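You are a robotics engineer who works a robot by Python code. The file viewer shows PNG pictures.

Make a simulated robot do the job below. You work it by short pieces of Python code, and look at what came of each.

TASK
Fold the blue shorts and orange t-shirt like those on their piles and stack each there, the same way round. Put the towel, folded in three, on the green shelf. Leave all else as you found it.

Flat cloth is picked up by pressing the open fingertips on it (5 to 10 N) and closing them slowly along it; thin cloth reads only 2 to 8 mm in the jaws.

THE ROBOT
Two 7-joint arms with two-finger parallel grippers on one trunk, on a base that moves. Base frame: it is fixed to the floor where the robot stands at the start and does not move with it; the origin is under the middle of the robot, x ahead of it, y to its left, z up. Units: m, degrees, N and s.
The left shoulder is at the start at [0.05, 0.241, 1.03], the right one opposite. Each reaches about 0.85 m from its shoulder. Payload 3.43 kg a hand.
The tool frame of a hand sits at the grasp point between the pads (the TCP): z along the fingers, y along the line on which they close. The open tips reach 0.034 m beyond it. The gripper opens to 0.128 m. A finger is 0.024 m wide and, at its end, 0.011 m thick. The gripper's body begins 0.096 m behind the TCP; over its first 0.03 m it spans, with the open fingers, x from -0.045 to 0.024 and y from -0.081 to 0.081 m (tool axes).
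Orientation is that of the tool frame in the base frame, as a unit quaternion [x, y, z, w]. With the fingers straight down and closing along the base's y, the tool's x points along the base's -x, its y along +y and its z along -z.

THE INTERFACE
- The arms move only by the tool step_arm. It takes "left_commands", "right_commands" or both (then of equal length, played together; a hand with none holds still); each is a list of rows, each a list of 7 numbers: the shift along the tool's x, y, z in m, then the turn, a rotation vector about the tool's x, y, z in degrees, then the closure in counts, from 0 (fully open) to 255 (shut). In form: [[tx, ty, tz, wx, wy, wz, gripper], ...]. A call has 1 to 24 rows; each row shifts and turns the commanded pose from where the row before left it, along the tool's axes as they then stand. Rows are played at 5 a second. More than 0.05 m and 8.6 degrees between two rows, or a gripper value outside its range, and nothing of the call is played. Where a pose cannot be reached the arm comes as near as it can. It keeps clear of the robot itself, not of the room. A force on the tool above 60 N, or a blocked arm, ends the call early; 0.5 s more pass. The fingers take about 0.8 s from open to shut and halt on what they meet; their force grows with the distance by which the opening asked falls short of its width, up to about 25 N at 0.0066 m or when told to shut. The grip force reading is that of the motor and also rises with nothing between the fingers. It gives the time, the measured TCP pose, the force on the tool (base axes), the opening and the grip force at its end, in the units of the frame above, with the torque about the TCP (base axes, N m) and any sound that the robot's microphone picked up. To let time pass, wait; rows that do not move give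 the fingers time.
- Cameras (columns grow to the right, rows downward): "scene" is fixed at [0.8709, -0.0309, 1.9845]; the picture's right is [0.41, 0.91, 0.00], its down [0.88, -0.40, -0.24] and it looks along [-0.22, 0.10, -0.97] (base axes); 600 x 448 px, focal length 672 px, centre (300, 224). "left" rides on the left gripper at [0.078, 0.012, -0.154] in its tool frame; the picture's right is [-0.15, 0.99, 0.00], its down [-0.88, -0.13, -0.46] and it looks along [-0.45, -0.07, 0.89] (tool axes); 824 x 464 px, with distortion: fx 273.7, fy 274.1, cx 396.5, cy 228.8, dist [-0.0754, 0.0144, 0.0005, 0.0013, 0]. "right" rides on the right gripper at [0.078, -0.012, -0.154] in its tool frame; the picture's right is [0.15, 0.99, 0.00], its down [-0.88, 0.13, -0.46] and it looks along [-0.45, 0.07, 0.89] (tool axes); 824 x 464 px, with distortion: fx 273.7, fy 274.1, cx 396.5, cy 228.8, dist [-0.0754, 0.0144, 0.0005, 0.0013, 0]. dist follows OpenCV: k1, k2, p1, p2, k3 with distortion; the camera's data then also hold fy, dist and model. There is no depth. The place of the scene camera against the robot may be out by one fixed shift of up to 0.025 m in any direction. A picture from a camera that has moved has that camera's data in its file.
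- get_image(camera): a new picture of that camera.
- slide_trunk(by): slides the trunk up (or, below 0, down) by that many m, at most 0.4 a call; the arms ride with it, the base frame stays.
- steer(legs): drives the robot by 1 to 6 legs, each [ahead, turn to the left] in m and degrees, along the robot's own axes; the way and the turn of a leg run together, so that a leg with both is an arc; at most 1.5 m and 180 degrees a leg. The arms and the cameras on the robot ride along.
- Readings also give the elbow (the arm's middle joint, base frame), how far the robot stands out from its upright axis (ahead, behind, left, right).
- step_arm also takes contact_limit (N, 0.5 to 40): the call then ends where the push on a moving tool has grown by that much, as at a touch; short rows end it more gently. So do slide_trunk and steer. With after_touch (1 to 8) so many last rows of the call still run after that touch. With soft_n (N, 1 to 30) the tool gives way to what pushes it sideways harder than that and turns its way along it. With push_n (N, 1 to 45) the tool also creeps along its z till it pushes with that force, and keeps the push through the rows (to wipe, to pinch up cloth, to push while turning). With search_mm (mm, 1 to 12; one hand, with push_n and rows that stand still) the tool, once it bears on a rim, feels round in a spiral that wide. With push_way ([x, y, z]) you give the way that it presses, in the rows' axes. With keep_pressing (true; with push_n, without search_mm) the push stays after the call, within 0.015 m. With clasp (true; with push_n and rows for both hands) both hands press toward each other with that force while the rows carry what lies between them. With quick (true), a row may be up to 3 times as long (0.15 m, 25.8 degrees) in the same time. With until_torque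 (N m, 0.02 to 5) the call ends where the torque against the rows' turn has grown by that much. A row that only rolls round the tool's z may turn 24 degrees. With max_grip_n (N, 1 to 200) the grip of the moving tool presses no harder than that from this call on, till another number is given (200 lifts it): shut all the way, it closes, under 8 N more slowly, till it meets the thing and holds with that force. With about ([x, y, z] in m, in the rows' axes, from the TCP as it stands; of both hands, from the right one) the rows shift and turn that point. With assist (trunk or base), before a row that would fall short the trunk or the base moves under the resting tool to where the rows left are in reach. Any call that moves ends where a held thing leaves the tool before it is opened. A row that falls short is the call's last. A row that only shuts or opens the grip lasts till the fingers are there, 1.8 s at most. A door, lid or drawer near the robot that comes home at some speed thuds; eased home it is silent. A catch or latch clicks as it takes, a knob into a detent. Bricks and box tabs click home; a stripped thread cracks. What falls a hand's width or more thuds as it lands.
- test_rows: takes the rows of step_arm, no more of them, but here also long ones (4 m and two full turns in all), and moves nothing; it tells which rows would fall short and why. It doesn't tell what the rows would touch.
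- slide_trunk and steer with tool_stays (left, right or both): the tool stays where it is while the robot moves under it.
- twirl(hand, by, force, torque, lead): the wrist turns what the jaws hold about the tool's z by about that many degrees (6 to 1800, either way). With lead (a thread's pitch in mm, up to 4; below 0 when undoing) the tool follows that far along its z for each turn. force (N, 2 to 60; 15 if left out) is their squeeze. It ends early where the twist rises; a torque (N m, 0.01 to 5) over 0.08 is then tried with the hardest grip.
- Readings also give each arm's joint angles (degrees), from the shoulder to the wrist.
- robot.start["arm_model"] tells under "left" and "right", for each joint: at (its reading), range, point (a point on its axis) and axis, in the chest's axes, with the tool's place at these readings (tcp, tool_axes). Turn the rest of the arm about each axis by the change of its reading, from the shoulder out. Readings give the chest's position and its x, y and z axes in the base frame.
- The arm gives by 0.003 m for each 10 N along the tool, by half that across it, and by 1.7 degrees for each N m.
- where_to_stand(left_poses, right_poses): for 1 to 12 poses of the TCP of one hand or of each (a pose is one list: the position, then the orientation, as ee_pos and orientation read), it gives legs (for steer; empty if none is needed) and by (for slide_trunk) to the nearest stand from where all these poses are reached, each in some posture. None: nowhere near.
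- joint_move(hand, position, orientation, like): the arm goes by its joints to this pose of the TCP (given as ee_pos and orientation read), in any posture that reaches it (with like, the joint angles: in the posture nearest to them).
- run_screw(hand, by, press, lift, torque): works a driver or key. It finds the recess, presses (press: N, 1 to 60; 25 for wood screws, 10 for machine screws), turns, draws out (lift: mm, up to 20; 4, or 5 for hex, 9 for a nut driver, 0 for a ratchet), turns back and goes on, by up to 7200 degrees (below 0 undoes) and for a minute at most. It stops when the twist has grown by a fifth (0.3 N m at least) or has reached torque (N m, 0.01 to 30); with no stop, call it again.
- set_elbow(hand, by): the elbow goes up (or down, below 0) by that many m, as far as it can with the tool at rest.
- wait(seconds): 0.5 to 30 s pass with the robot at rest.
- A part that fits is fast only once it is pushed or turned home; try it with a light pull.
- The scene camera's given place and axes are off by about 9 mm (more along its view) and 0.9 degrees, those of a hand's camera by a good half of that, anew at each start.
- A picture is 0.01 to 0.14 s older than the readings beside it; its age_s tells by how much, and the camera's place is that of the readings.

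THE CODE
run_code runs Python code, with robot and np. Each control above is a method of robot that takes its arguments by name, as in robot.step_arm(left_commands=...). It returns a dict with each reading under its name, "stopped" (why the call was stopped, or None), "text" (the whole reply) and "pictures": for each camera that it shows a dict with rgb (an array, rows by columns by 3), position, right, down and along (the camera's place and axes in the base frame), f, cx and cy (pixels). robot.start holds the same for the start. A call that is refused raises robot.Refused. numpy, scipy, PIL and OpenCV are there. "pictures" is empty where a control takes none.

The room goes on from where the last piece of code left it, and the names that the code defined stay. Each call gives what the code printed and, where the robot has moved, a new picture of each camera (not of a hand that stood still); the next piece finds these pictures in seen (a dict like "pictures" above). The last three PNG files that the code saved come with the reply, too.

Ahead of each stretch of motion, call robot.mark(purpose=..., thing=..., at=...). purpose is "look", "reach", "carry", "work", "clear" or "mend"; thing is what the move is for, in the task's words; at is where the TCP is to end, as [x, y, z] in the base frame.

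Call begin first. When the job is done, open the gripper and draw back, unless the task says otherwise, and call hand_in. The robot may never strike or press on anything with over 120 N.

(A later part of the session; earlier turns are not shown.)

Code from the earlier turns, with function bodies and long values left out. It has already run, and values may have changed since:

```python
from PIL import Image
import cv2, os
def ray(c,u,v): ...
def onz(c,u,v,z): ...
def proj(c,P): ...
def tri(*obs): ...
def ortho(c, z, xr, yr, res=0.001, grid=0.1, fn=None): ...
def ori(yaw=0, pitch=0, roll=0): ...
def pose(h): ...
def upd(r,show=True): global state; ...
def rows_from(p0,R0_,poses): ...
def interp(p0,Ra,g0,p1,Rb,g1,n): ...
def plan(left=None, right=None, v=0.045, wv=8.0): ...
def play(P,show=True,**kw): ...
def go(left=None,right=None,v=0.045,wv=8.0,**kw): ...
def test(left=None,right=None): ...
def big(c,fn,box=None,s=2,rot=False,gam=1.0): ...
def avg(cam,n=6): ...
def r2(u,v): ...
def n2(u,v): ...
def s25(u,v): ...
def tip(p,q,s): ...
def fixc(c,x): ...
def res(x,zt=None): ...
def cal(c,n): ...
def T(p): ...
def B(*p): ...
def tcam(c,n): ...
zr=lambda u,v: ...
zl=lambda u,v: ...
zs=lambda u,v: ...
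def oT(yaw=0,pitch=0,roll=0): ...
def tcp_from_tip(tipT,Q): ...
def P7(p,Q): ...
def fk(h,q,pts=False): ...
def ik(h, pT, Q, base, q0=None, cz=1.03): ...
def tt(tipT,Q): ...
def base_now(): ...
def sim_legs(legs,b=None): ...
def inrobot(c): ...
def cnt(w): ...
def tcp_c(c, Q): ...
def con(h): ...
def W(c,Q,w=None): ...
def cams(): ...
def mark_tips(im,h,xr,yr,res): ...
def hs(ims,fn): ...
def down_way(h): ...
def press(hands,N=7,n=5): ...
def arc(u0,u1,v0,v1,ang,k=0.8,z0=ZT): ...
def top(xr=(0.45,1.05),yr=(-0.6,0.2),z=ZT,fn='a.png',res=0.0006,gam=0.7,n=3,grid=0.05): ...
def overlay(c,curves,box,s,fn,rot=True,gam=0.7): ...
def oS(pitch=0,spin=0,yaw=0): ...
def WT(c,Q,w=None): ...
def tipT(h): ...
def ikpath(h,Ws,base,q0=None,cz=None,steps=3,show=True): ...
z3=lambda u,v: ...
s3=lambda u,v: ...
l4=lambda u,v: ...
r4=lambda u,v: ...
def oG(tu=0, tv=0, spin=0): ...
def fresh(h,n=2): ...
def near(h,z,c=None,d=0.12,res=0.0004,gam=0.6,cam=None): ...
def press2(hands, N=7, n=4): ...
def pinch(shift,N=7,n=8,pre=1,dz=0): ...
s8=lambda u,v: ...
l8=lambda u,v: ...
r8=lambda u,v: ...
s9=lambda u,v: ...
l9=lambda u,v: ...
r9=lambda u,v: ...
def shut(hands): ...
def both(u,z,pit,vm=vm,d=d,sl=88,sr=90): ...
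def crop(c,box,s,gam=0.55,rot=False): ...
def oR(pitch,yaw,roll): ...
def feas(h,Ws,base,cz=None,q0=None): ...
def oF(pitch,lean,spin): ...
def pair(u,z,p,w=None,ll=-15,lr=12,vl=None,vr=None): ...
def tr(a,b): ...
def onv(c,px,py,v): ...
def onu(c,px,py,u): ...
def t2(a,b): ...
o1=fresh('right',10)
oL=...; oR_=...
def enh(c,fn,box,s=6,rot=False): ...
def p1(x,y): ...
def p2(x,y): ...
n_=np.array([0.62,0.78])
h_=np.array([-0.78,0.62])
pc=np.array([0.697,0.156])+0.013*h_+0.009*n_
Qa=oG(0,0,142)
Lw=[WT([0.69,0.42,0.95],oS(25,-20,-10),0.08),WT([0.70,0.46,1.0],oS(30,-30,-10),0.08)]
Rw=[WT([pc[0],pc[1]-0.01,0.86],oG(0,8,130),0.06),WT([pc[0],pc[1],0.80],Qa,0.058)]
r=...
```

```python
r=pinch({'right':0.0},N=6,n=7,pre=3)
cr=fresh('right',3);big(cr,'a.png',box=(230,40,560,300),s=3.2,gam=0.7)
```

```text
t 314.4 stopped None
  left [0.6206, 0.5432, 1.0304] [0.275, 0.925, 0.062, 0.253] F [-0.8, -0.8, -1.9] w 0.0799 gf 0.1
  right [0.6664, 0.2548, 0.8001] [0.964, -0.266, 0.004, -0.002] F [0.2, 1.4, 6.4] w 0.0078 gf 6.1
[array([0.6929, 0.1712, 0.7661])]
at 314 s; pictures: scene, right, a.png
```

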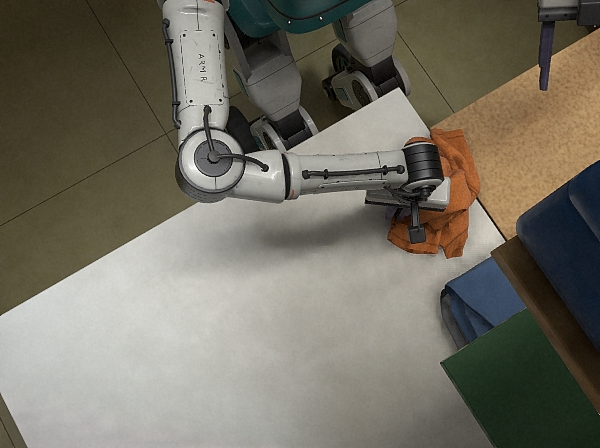

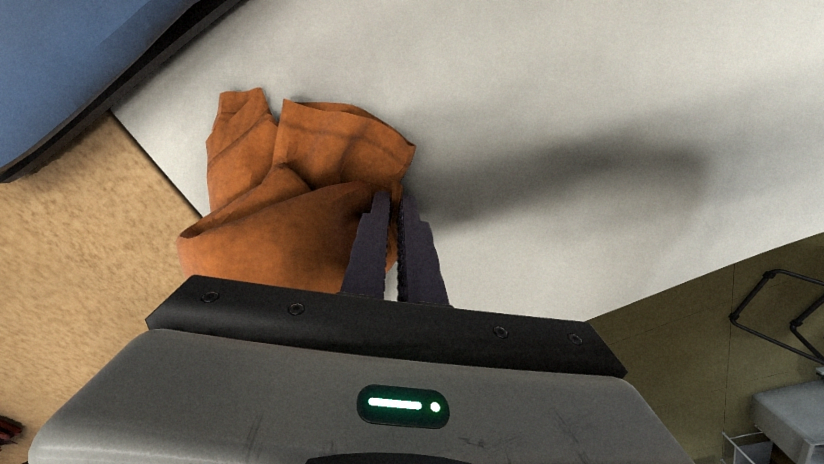

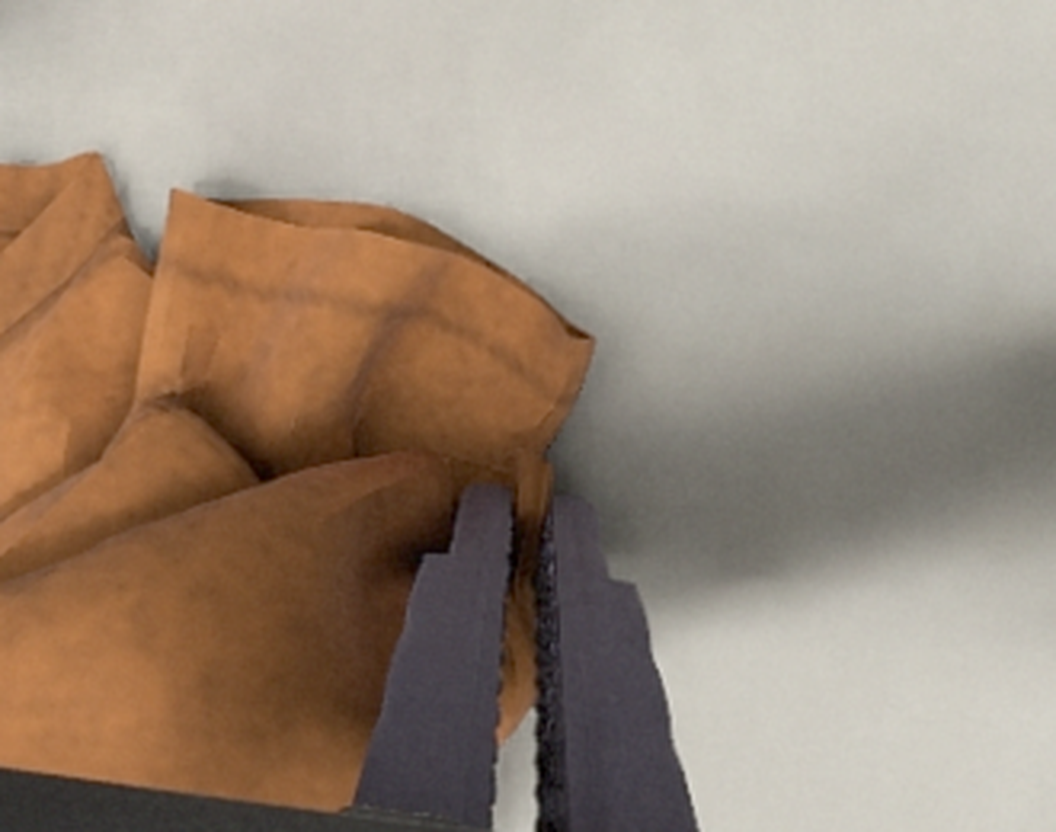

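```python
robot.mark(purpose='work',thing='orange t-shirt: shake out',at=list(map(float,B(0.62,0.10,1.38))))
r=go(None,[WT([0.691,0.168,0.775],Qa),WT([0.685,0.16,0.84],Qa)],v=[0.004,0.015])
cr=fresh('right',3);big(cr,'a.png',box=(230,40,560,300),s=3.2,gam=0.7)
```

```text
t 316.3 stopped None
  left [0.6209, 0.5433, 1.0303] [0.275, 0.925, 0.062, 0.253] F [-0.8, -0.9, -1.9] w 0.0799 gf 0.0
  right [0.6597, 0.2429, 0.8718] [0.964, -0.266, 0.0, 0.001] F [-1.7, -1.4, 0.2] w 0.0065 gf 3.2
at 316 s; pictures: scene, right, a.png
```

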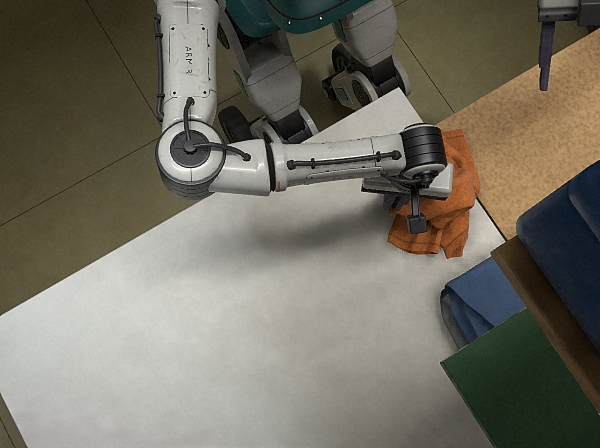

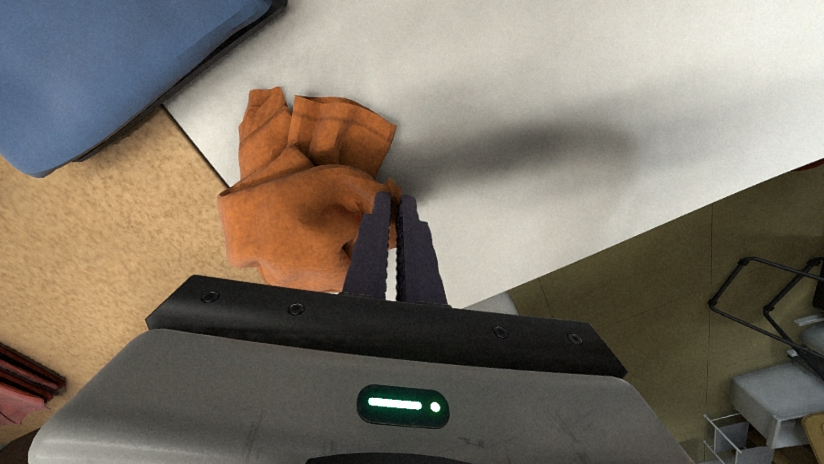

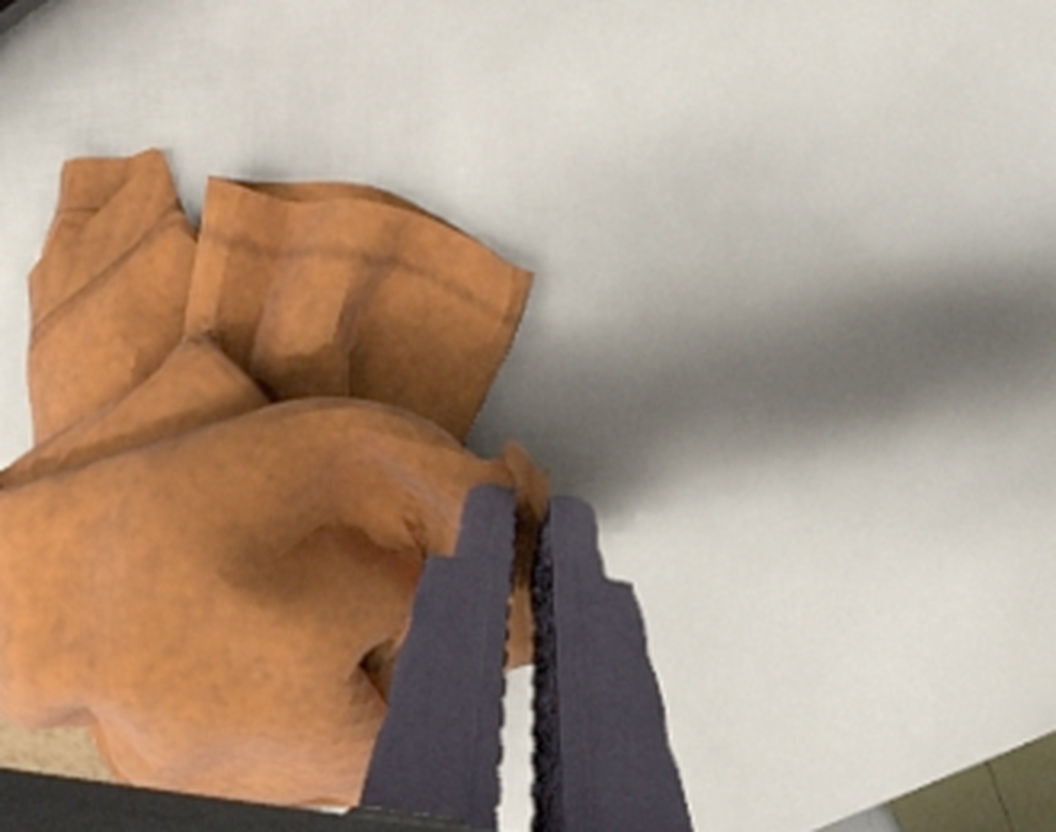

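```python
Lw=[WT([0.70,0.48,1.02],oS(35,-45,-12),0.08),WT([0.68,0.50,1.04],oS(50,-60,-18),0.08)]
Rw=[WT([0.67,0.17,1.05],oG(8,0,120)),WT([0.66,0.12,1.36],oG(35,0,92))]
r=test(Lw,Rw)
if 'every row is in reach' in r['text']:
    r=go(Lw[:1],Rw[:1],v=0.025)
    r=go(Lw[1:],Rw[1:],v=0.025)
    cl=fresh('left',2);cr=fresh('right',2);big(cl,'a.png',s=1.5,gam=0.7);big(cr,'b.png',s=1.5,gam=0.7)
```

```text
every row is in reach
t 318.7 stopped None
  left [0.6169, 0.5638, 1.0477] [0.401, 0.865, 0.102, 0.282] F [-1.1, -0.9, -1.9] w 0.0799 gf 0.0
  right [0.6411, 0.2495, 1.084] [0.892, -0.447, 0.053, -0.037] F [-0.6, -0.5, -0.1] w 0.0061 gf 1.8
t 322.5 stopped None
  left [0.5885, 0.5839, 1.0618] [0.527, 0.738, 0.173, 0.384] F [-0.5, -1.6, -1.7] w 0.0799 gf 0.0
  right [0.6188, 0.1983, 1.3874] [0.724, -0.619, 0.206, -0.224] F [-1.9, -1.7, -0.2] w 0.0044 gf 25.0
at 323 s; pictures: scene, right, left, a.png, b.png
```

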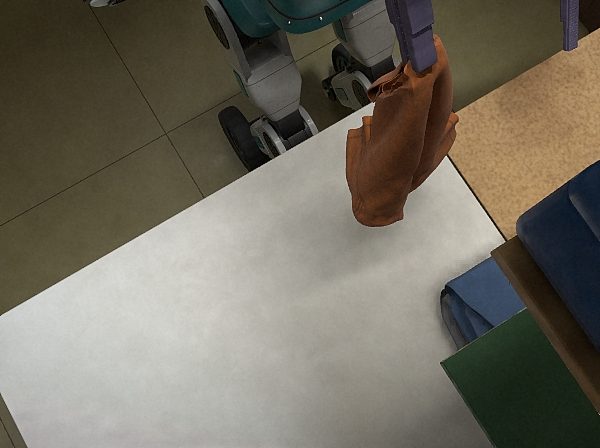

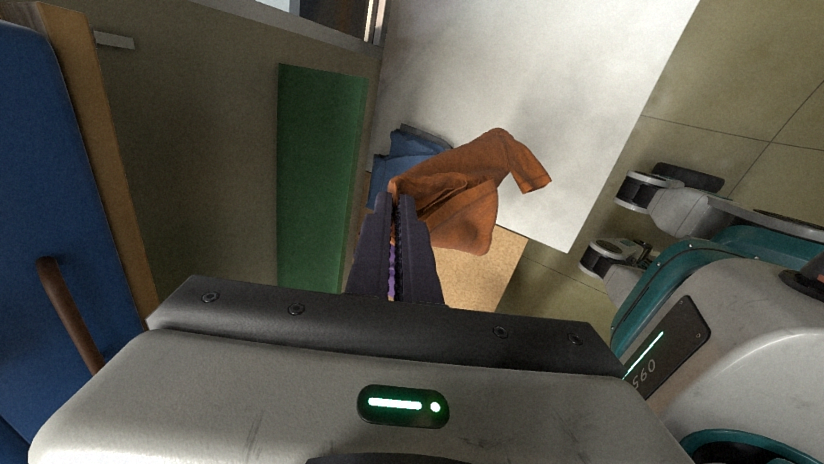

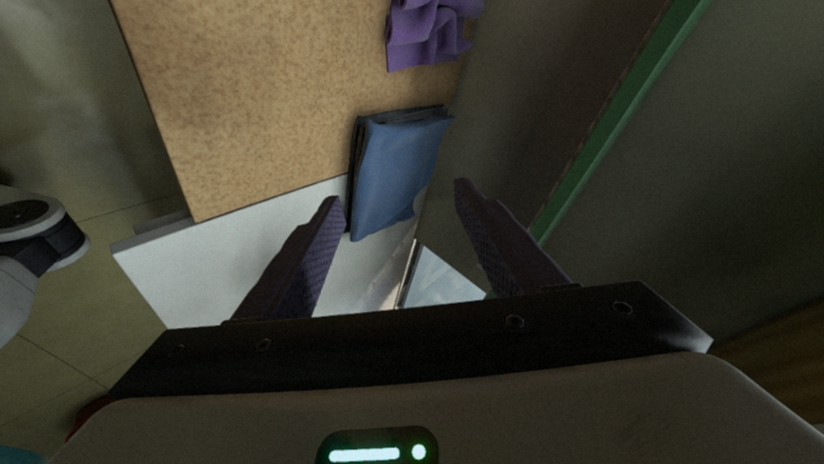

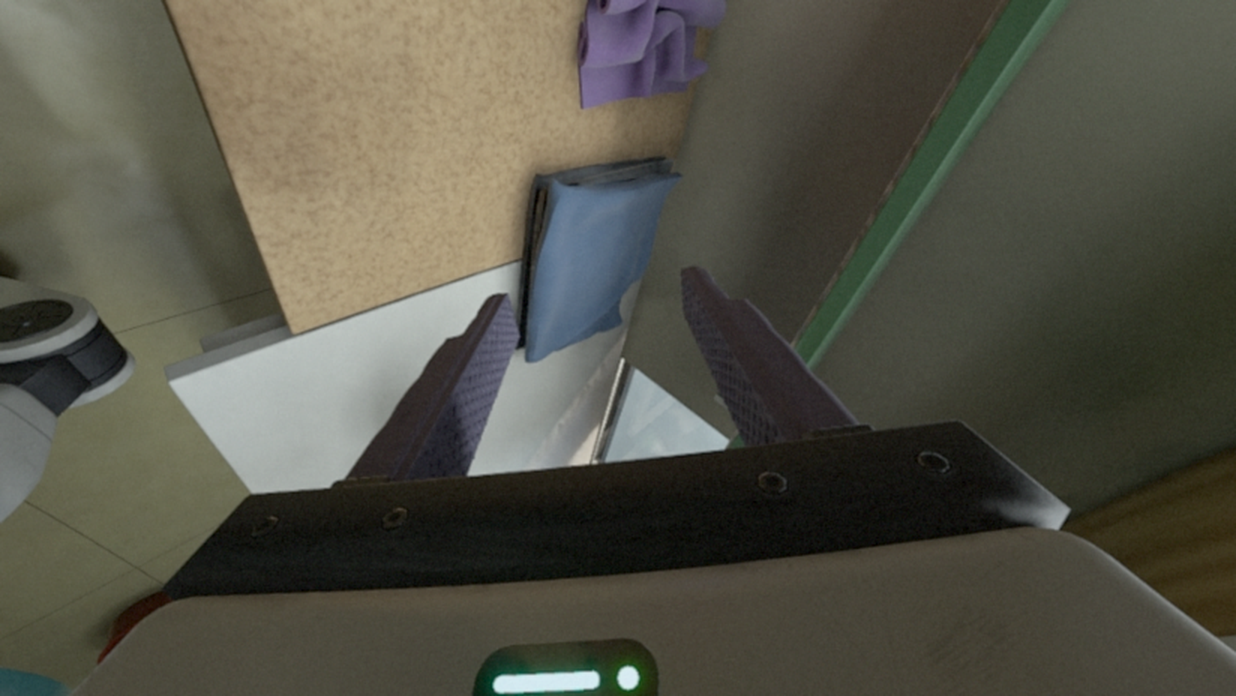

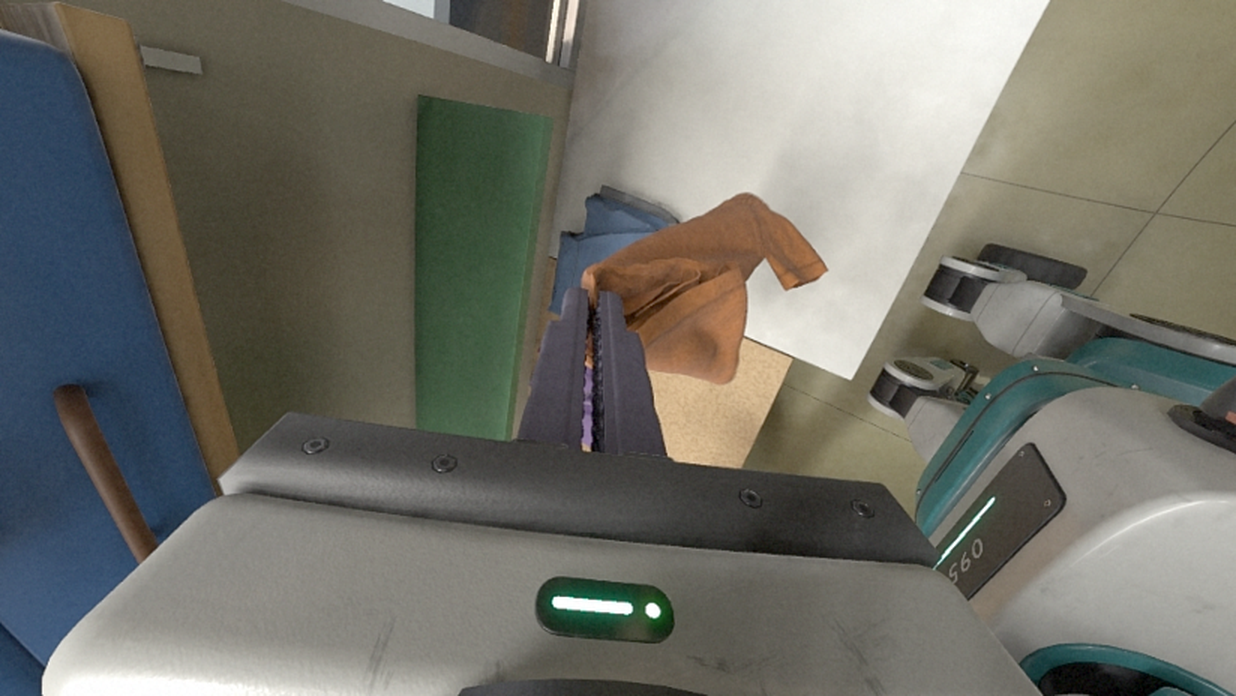

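```python
legs=[[-0.15,72],[-0.25,0],[0,-75]]
print(sim_legs(legs))
robot.mark(purpose='carry',thing='orange t-shirt to the free table',at=list(map(float,B(0.58,-0.2,1.39))))
r=upd(robot.steer(legs=legs))
print(base_now(),tipT('left'),tipT('right'))
Lw=[WT([0.53,0.06,1.06],oS(80,-90,-48),0.08)]
Rw=[WT([0.60,-0.18,1.36],oG(35,0,92))]
r=test(Lw,Rw)
if 'every row is in reach' in r['text']:
    robot.mark(purpose='reach',thing='orange t-shirt: second hem corner',at=list(map(float,Lw[0][0])))
    r=go(Lw,Rw,v=0.025)
    cl=fresh('left',2);cr=fresh('right',2);big(cl,'a.png',s=1.5,gam=0.7);big(cr,'b.png',s=1.5,gam=0.7)
```

```text
[ 0.04  -0.032 -2.4  ]
t 331.7 stopped None
  left [0.4489, 0.2145, 1.0619] [0.548, 0.722, 0.162, 0.389] F [-0.7, -1.6, -1.7] w 0.0799 gf 0.1
  right [0.458, -0.1729, 1.3875] [0.706, -0.64, 0.212, -0.217] F [-0.8, -1.0, -1.7] w 0.0041 gf 25.4
(np.float64(0.032), np.float64(-0.041), -3.0) [0.496  0.1483 1.04  ] [ 0.453  -0.229   1.3598]
left hand would fall short: row 1 (row 1: joint 4 at its end (1 is at the shoulder); short by 0.079 m and 55.0 degrees; another posture of the arm reaches the last pose; with assist the robot looks for a place from which the rows are in reach)
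at 332 s; pictures: scene, right, left
```

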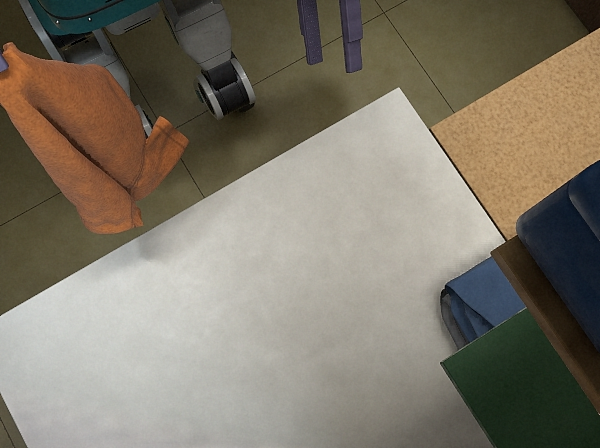

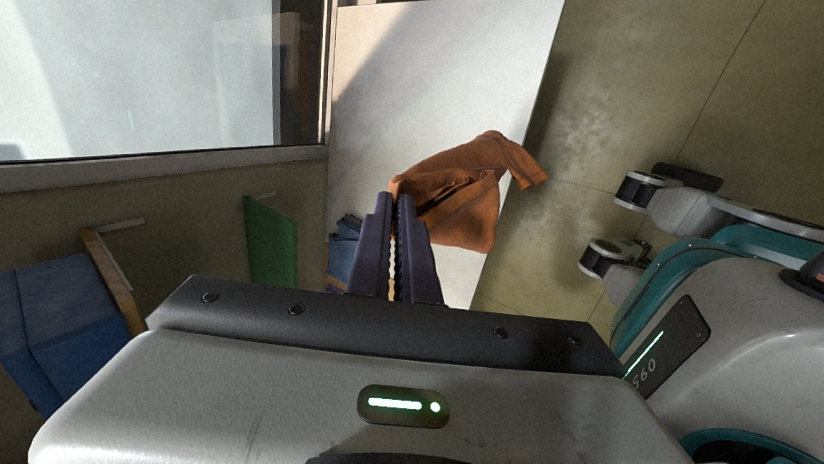

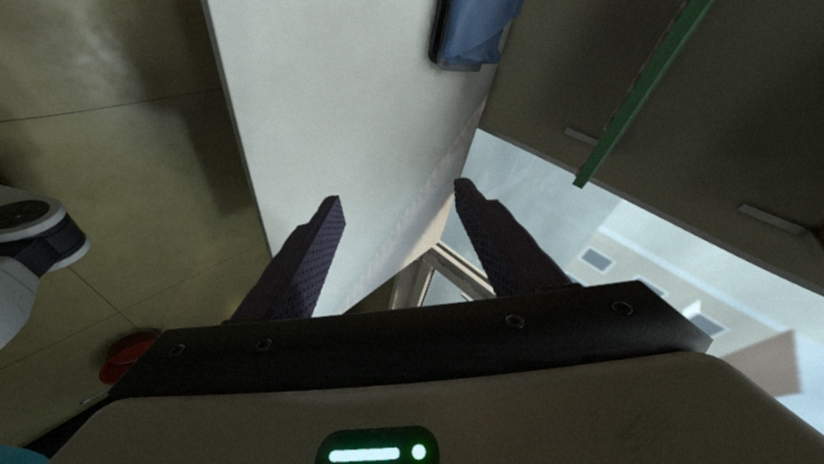

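```python
Lw=[WT([0.62,0.12,1.05],oS(62,-75,-40),0.10),WT([0.585,0.06,1.06],oS(80,-90,-72),0.10)]
Rw=[WT([0.53,-0.21,1.36],oG(35,0,90)),WT([0.60,-0.18,1.36],oG(35,0,92))]
r=test(Lw,Rw)
if 'every row is in reach' in r['text']:
    robot.mark(purpose='reach',thing='orange t-shirt: second hem corner',at=list(map(float,Lw[1][0])))
    r=go(Lw,Rw,v=0.03)
    cl=fresh('left',2);cr=fresh('right',2);big(cl,'a.png',s=1.5,gam=0.7);big(cr,'b.png',s=1.5,gam=0.7)
```

```text
every row is in reach
t 336.4 stopped None
  left [0.5599, 0.1623, 1.0658] [0.746, 0.167, 0.14, 0.629] F [-0.4, 0.6, -1.3] w 0.1 gf 0.0
  right [0.5979, -0.1083, 1.3878] [0.724, -0.62, 0.205, -0.223] F [-0.9, -1.5, 0.0] w 0.0041 gf 24.7
at 337 s; pictures: scene, right, left, a.png, b.png
```

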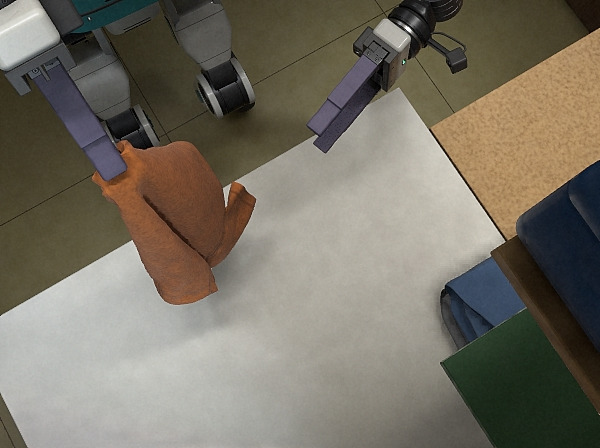

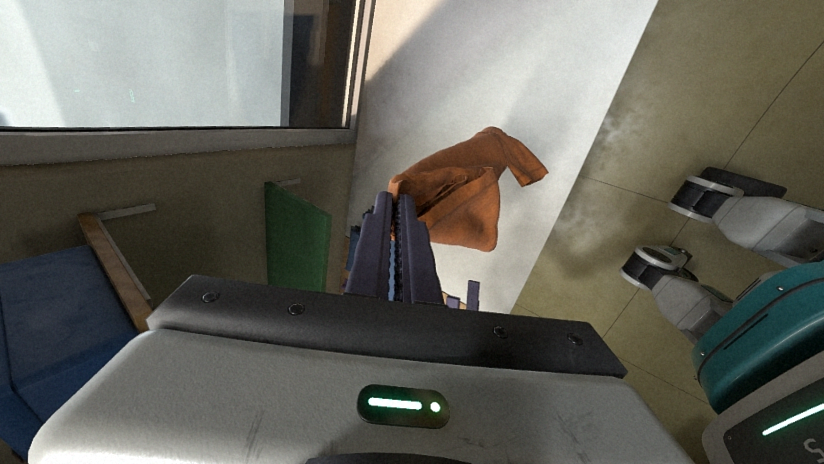

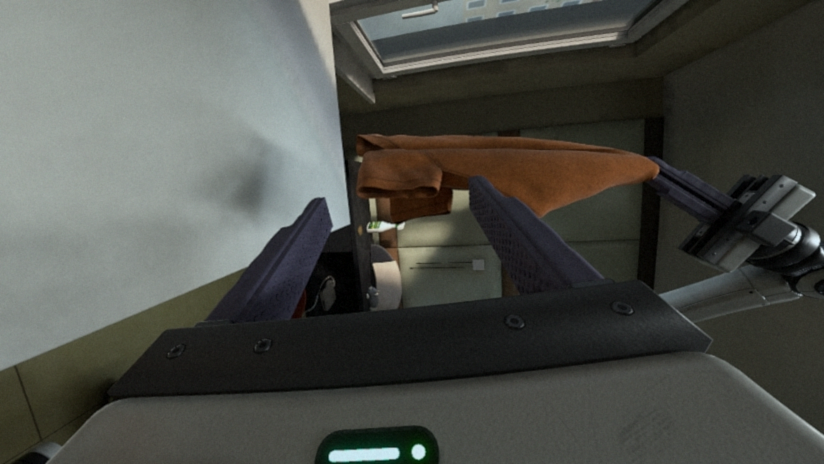

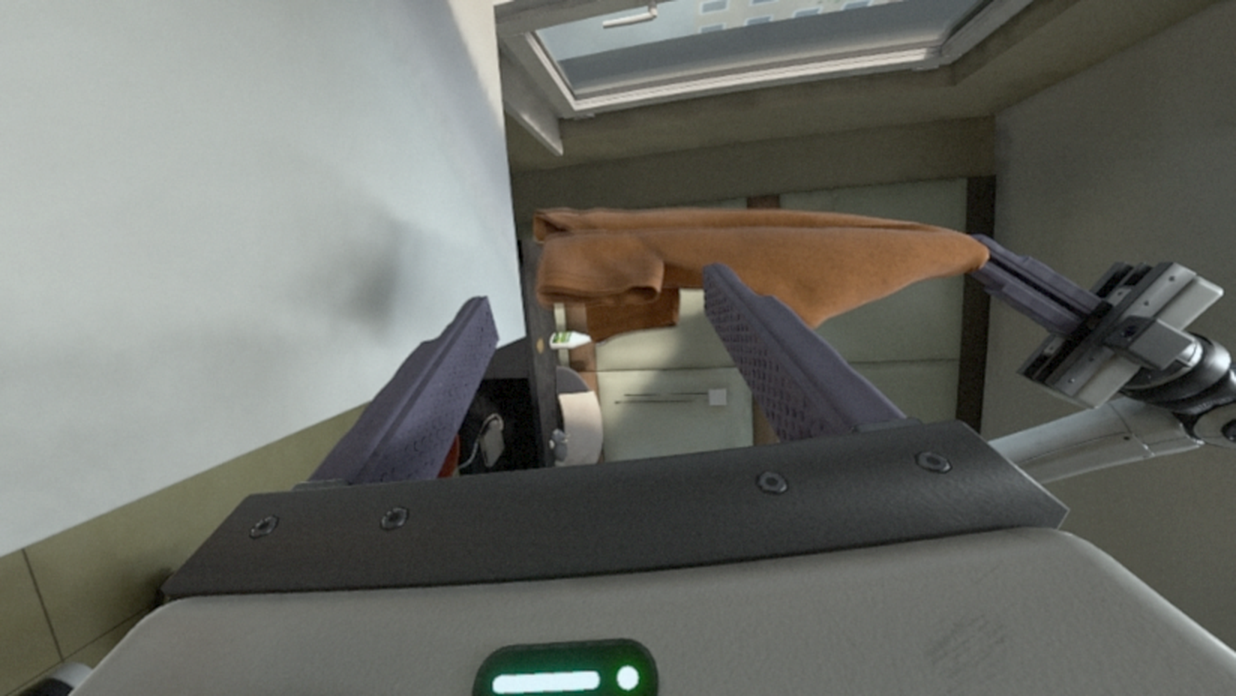

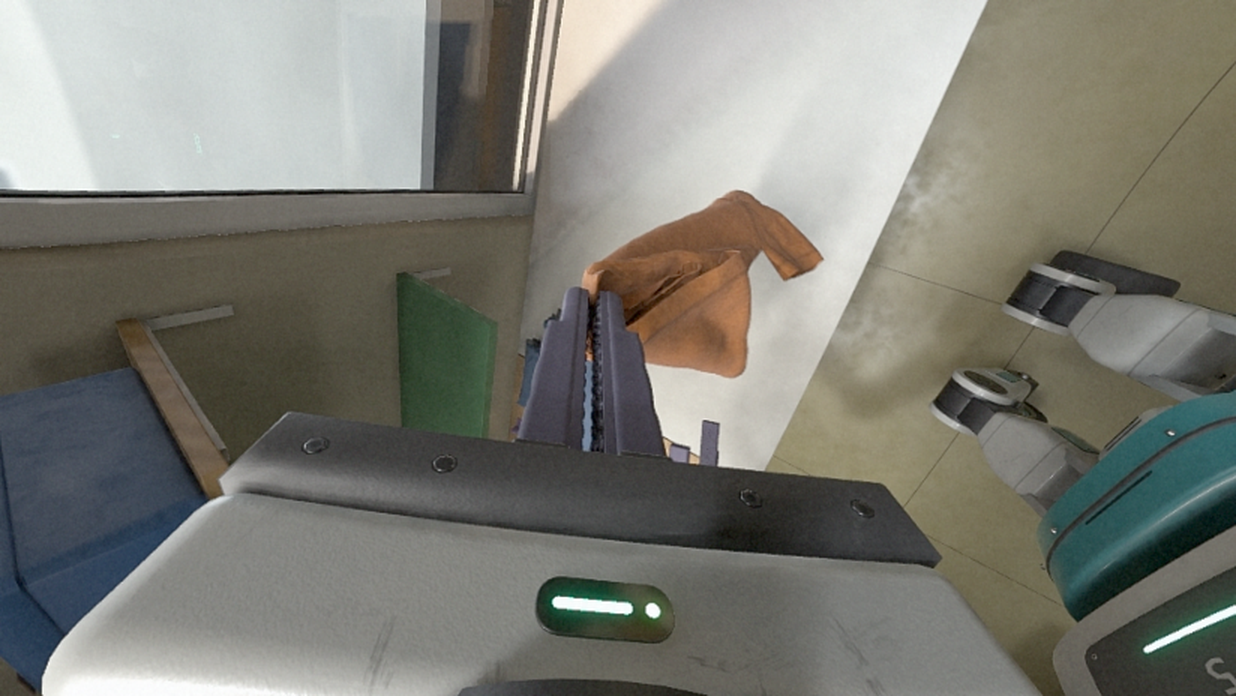

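```python
cl=fresh('left',6);cr=fresh('right',6);cs=tcam(avg('scene',6),'scene')
im=Image.fromarray((255*(cl['rgb']/255.)**0.55).astype(np.uint8)).crop((340,110,680,250)).resize((340*4,140*4),Image.LANCZOS).rotate(90,expand=True);im.save('a.png')
big(cr,'b.png',box=(375,115,565,265),s=6,gam=0.6);big(cs,'c.png',box=(80,125,270,315),s=5,gam=0.6)
```

```text
at 339 s; pictures: a.png, b.png, c.png
```

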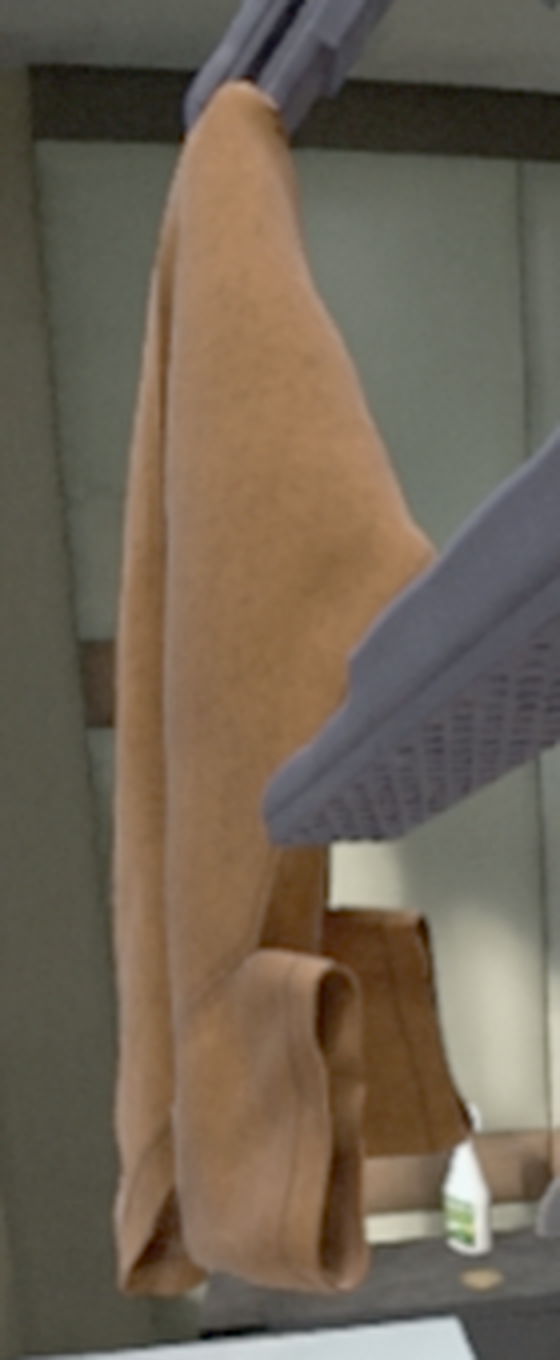

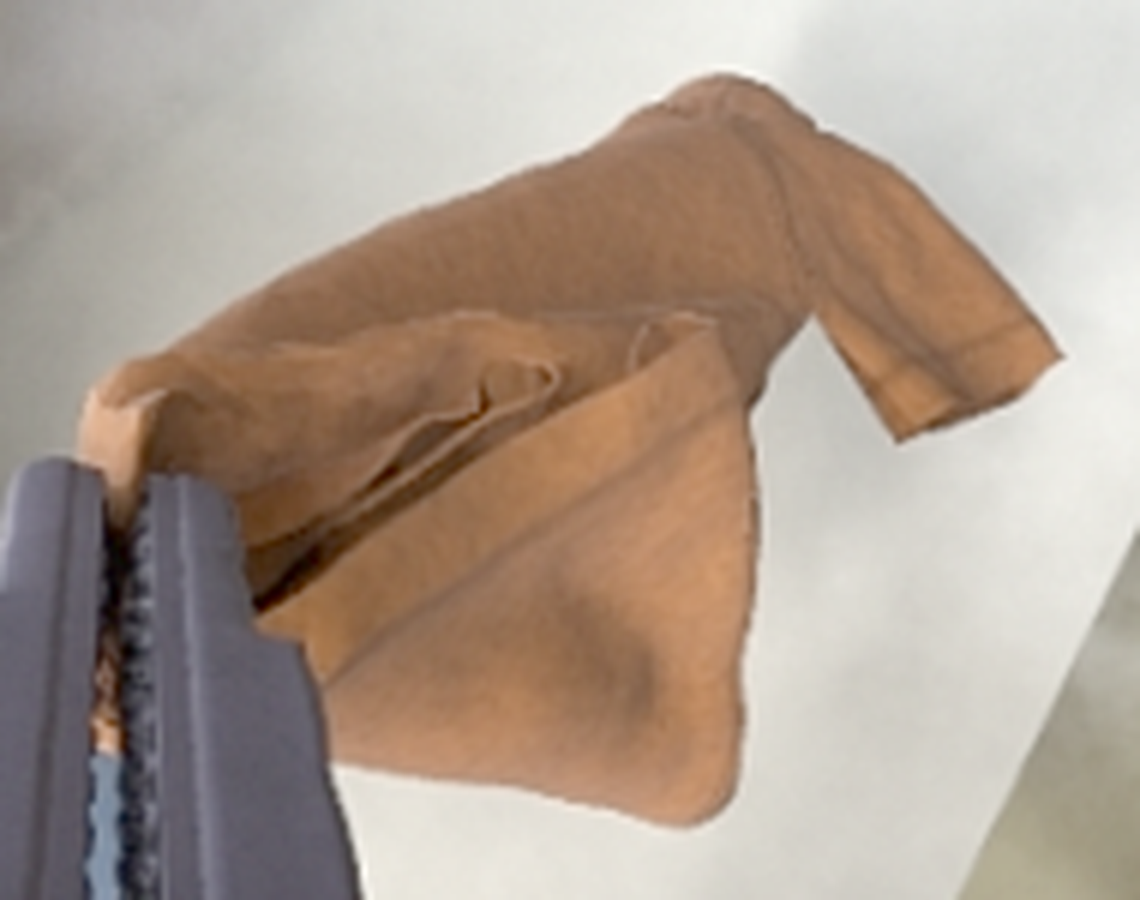

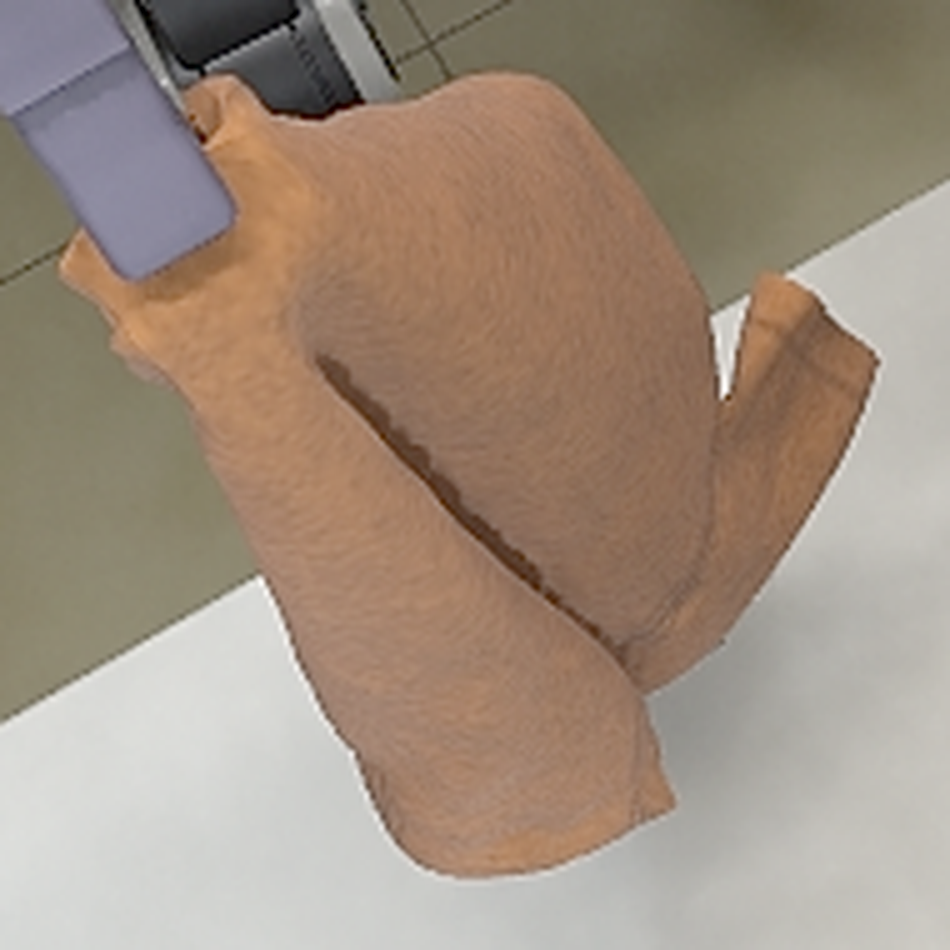

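```python
def pr(x,y): return (cr,375+x/6,115+y/6)
def ps(x,y): return (cs,80+x/5,125+y/5)
def pl_(x,y): return (cl,340+(1360-y)/4,110+x/4)
print('bulge',tri(pr(700,825),ps(520,75)),tri(pr(700,825),pl_(436,555)))
print('tip?',tri(pr(715,322),pl_(436,555)))
print('cuff1',tri(pr(1062,355),pl_(470,1140)),tri(pr(900,442),pl_(425,915)))
print('cuff2',tri(ps(880,358),pl_(360,1285)),tri(ps(770,272),pl_(335,960)))
print('collar',tri(ps(678,803),pl_(120,1290)))
for nm,px in(('tip',(715,322)),('loop',(555,372))):
    o,d=ray(*pr(*px))
    for z in(1.25,1.2,1.15,1.1,1.05):
        p=o+d*(z-o[2])/d[2];q=proj(cl,p);q2=proj(cs,p)
        print(nm,p.round(3),'dist',np.linalg.norm(p-tipT('right')).round(3),'left',((q[1]-110)*4).round(),(1360-(q[0]-340)*4).round(),'scene',((q2-[80,125])*5).round())
```

```text
bulge (array([ 0.5397, -0.1034,  1.1911]), [0.0002, 0.0002]) (array([ 0.5418, -0.1092,  1.2024]), [0.0036, 0.0036])
tip? (array([ 0.5454, -0.2111,  1.2345]), [0.0159, 0.0159])
cuff1 (array([ 0.5254, -0.1928,  0.9936]), [0.0048, 0.0048]) (array([ 0.5446, -0.1735,  1.0892]), [0.0021, 0.0021])
cuff2 (array([ 0.5882, -0.0455,  0.988 ]), [0.0, 0.0]) (array([ 0.583 , -0.0681,  1.0816]), [0.0047, 0.0047])
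collar (array([ 0.6709, -0.162 ,  0.9544]), [0.005, 0.005])
tip [ 0.558 -0.215  1.25 ] dist 0.122 left 362.0 509.0 scene [ 66. 299.]
tip [ 0.57  -0.206  1.2  ] dist 0.165 left 342.0 635.0 scene [186. 386.]
tip [ 0.581 -0.198  1.15 ] dist 0.211 left 322.0 764.0 scene [292. 463.]
tip [ 0.593 -0.189  1.1  ] dist 0.26 left 302.0 893.0 scene [386. 532.]
tip [ 0.605 -0.181  1.05 ] dist 0.31 left 282.0 1024.0 scene [470. 594.]
loop [ 0.581 -0.198  1.25 ] dist 0.113 left 304.0 495.0 scene [183. 351.]
loop [ 0.597 -0.187  1.2  ] dist 0.16 left 271.0 625.0 scene [316. 444.]
loop [ 0.613 -0.176  1.15 ] dist 0.21 left 238.0 760.0 scene [434. 526.]
loop [ 0.629 -0.164  1.1  ] dist 0.262 left 205.0 898.0 scene [539. 600.]
loop [ 0.645 -0.153  1.05 ] dist 0.315 left 171.0 1040.0 scene [633. 666.]
at 339 s; pictures: none, as the robot has not moved
```

```python
Rw=[WT([0.61,-0.16,1.36],oG(25,0,5))]
r=test(None,Rw)
if 'every row is in reach' in r['text']:
    r=go(None,Rw,wv=7)
    cl=fresh('left',6);cr=fresh('right',6);cs=tcam(avg('scene',6),'scene')
    im=Image.fromarray((255*(cl['rgb']/255.)**0.55).astype(np.uint8)).crop((340,60,690,260)).resize((350*4,200*4),Image.LANCZOS).rotate(90,expand=True);im.save('a.png')
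    big(cr,'b.png',s=1.5,gam=0.6);big(cs,'c.png',box=(80,100,300,320),s=4.5,gam=0.6)
```

```text
right hand would fall short: row 1 (row 1: joint 4 at its end (1 is at the shoulder); short by 0.02 m and 64.0 degrees; the last pose is in reach with the trunk moved by 0.1 m; with assist the robot looks for a place from which the rows are in reach)
at 339 s; pictures: scene
```

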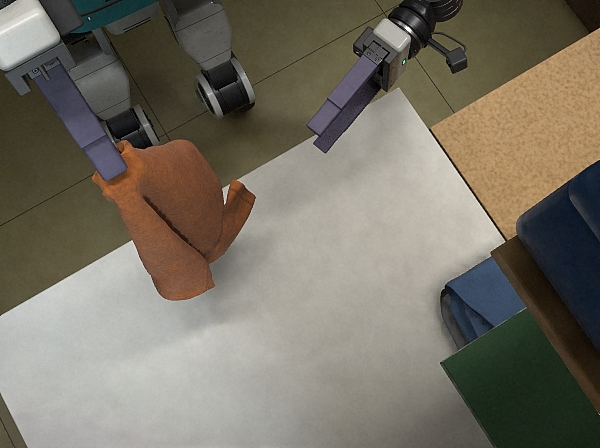

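```python
Rw=[WT([0.59,-0.17,1.28],oG(30,0,8))]
r=test(None,Rw)
if 'every row is in reach' in r['text']:
    r=go(None,Rw,wv=7)
    cl=fresh('left',6);cr=fresh('right',6);cs=tcam(avg('scene',6),'scene')
    im=Image.fromarray((255*(cl['rgb']/255.)**0.55).astype(np.uint8)).crop((290,60,640,260)).resize((350*4,200*4),Image.LANCZOS).rotate(90,expand=True);im.save('a.png')
    big(cr,'b.png',s=1.5,gam=0.6);big(cs,'c.png',box=(80,100,300,320),s=4.5,gam=0.6)
```

```text
every row is in reach
t 341.5 stopped None
  left [0.5596, 0.1622, 1.0657] [0.746, 0.167, 0.14, 0.629] F [0.5, 1.4, -0.6] w 0.1 gf 0.1
  right [0.5902, -0.0983, 1.3093] [-0.127, 0.959, 0.0, 0.254] F [-2.6, -0.9, -0.5] w 0.0041 gf 24.6
at 343 s; pictures: scene, right, a.png, b.png, c.png
```

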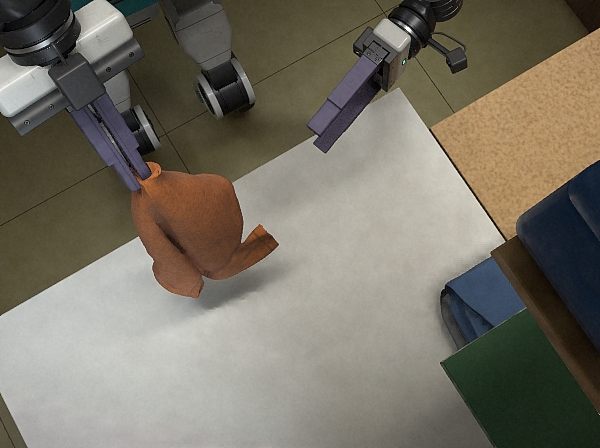

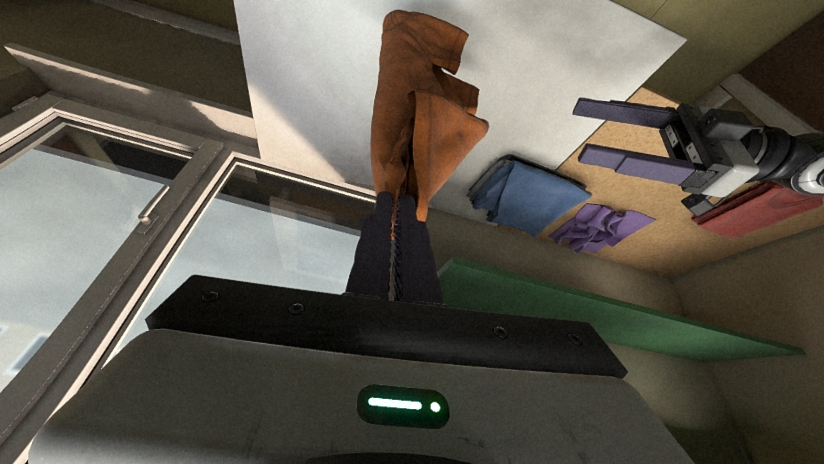

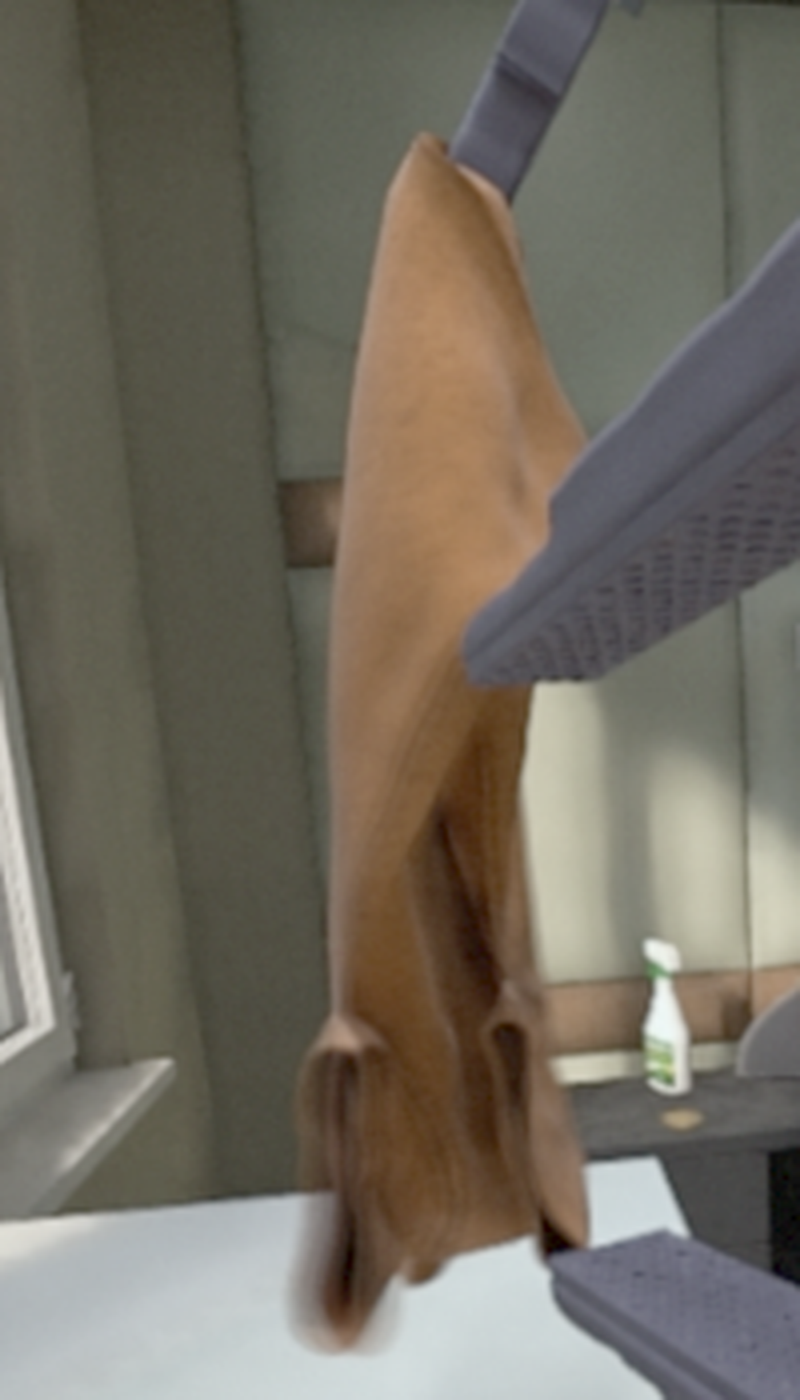

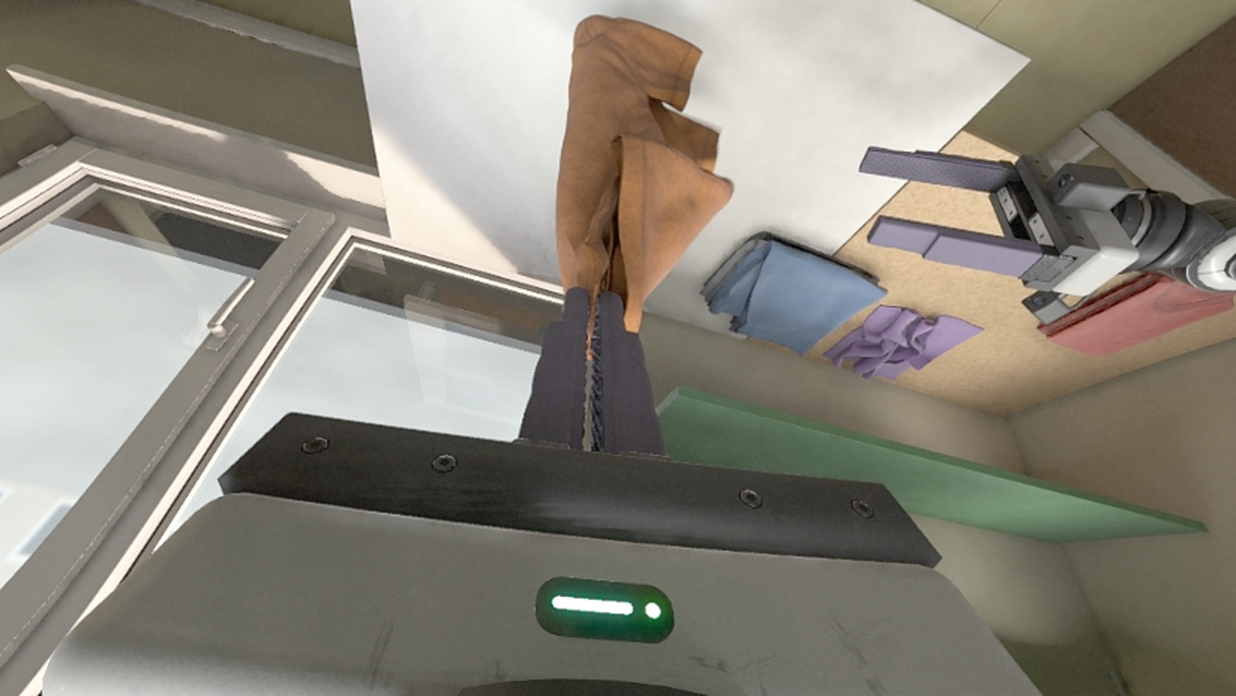

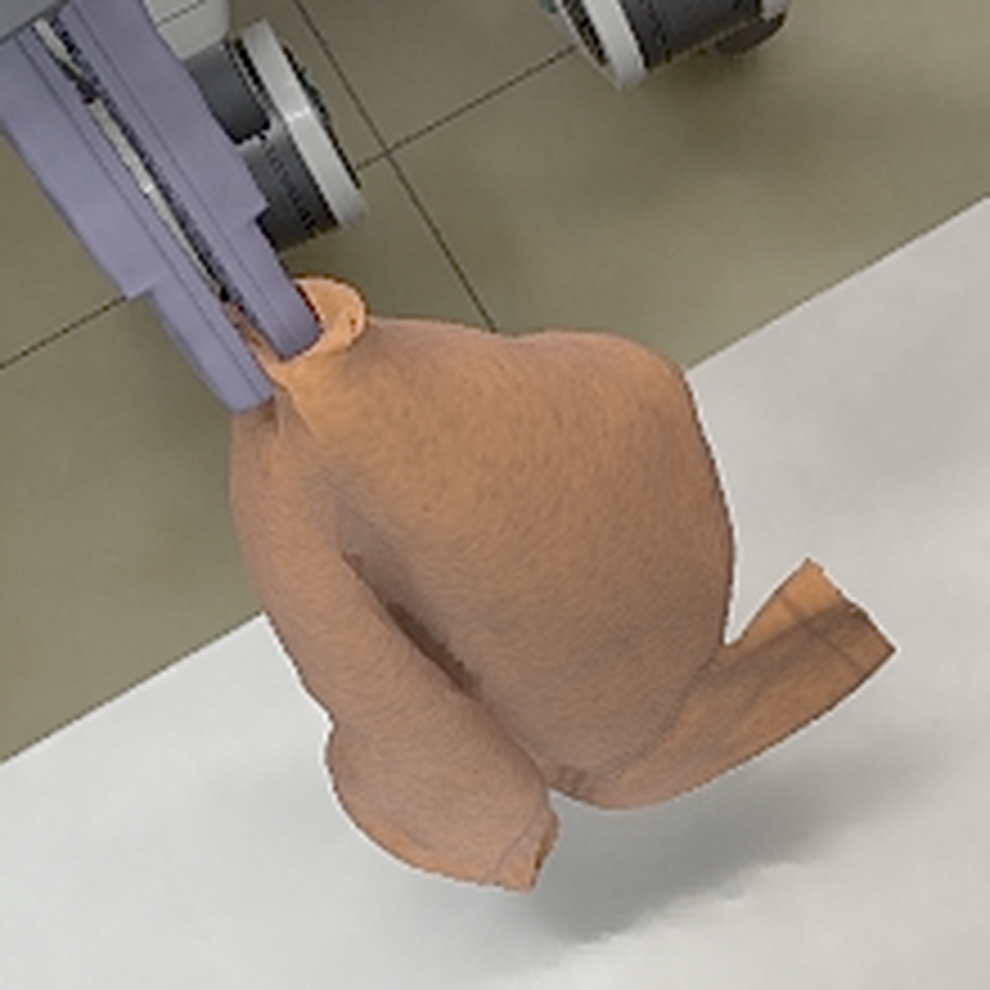

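```python
cl=fresh('left',6);cr=fresh('right',8);cs=tcam(avg('scene',6),'scene')
big(cr,'a.png',box=(350,0,510,235),s=5.5,gam=0.55,rot=True)
im=Image.fromarray((255*(cl['rgb']/255.)**0.5).astype(np.uint8)).crop((290,60,640,260)).resize((350*4,200*4),Image.LANCZOS).rotate(90,expand=True);im.save('b.png')
```

```text
at 343 s; pictures: a.png, b.png
```

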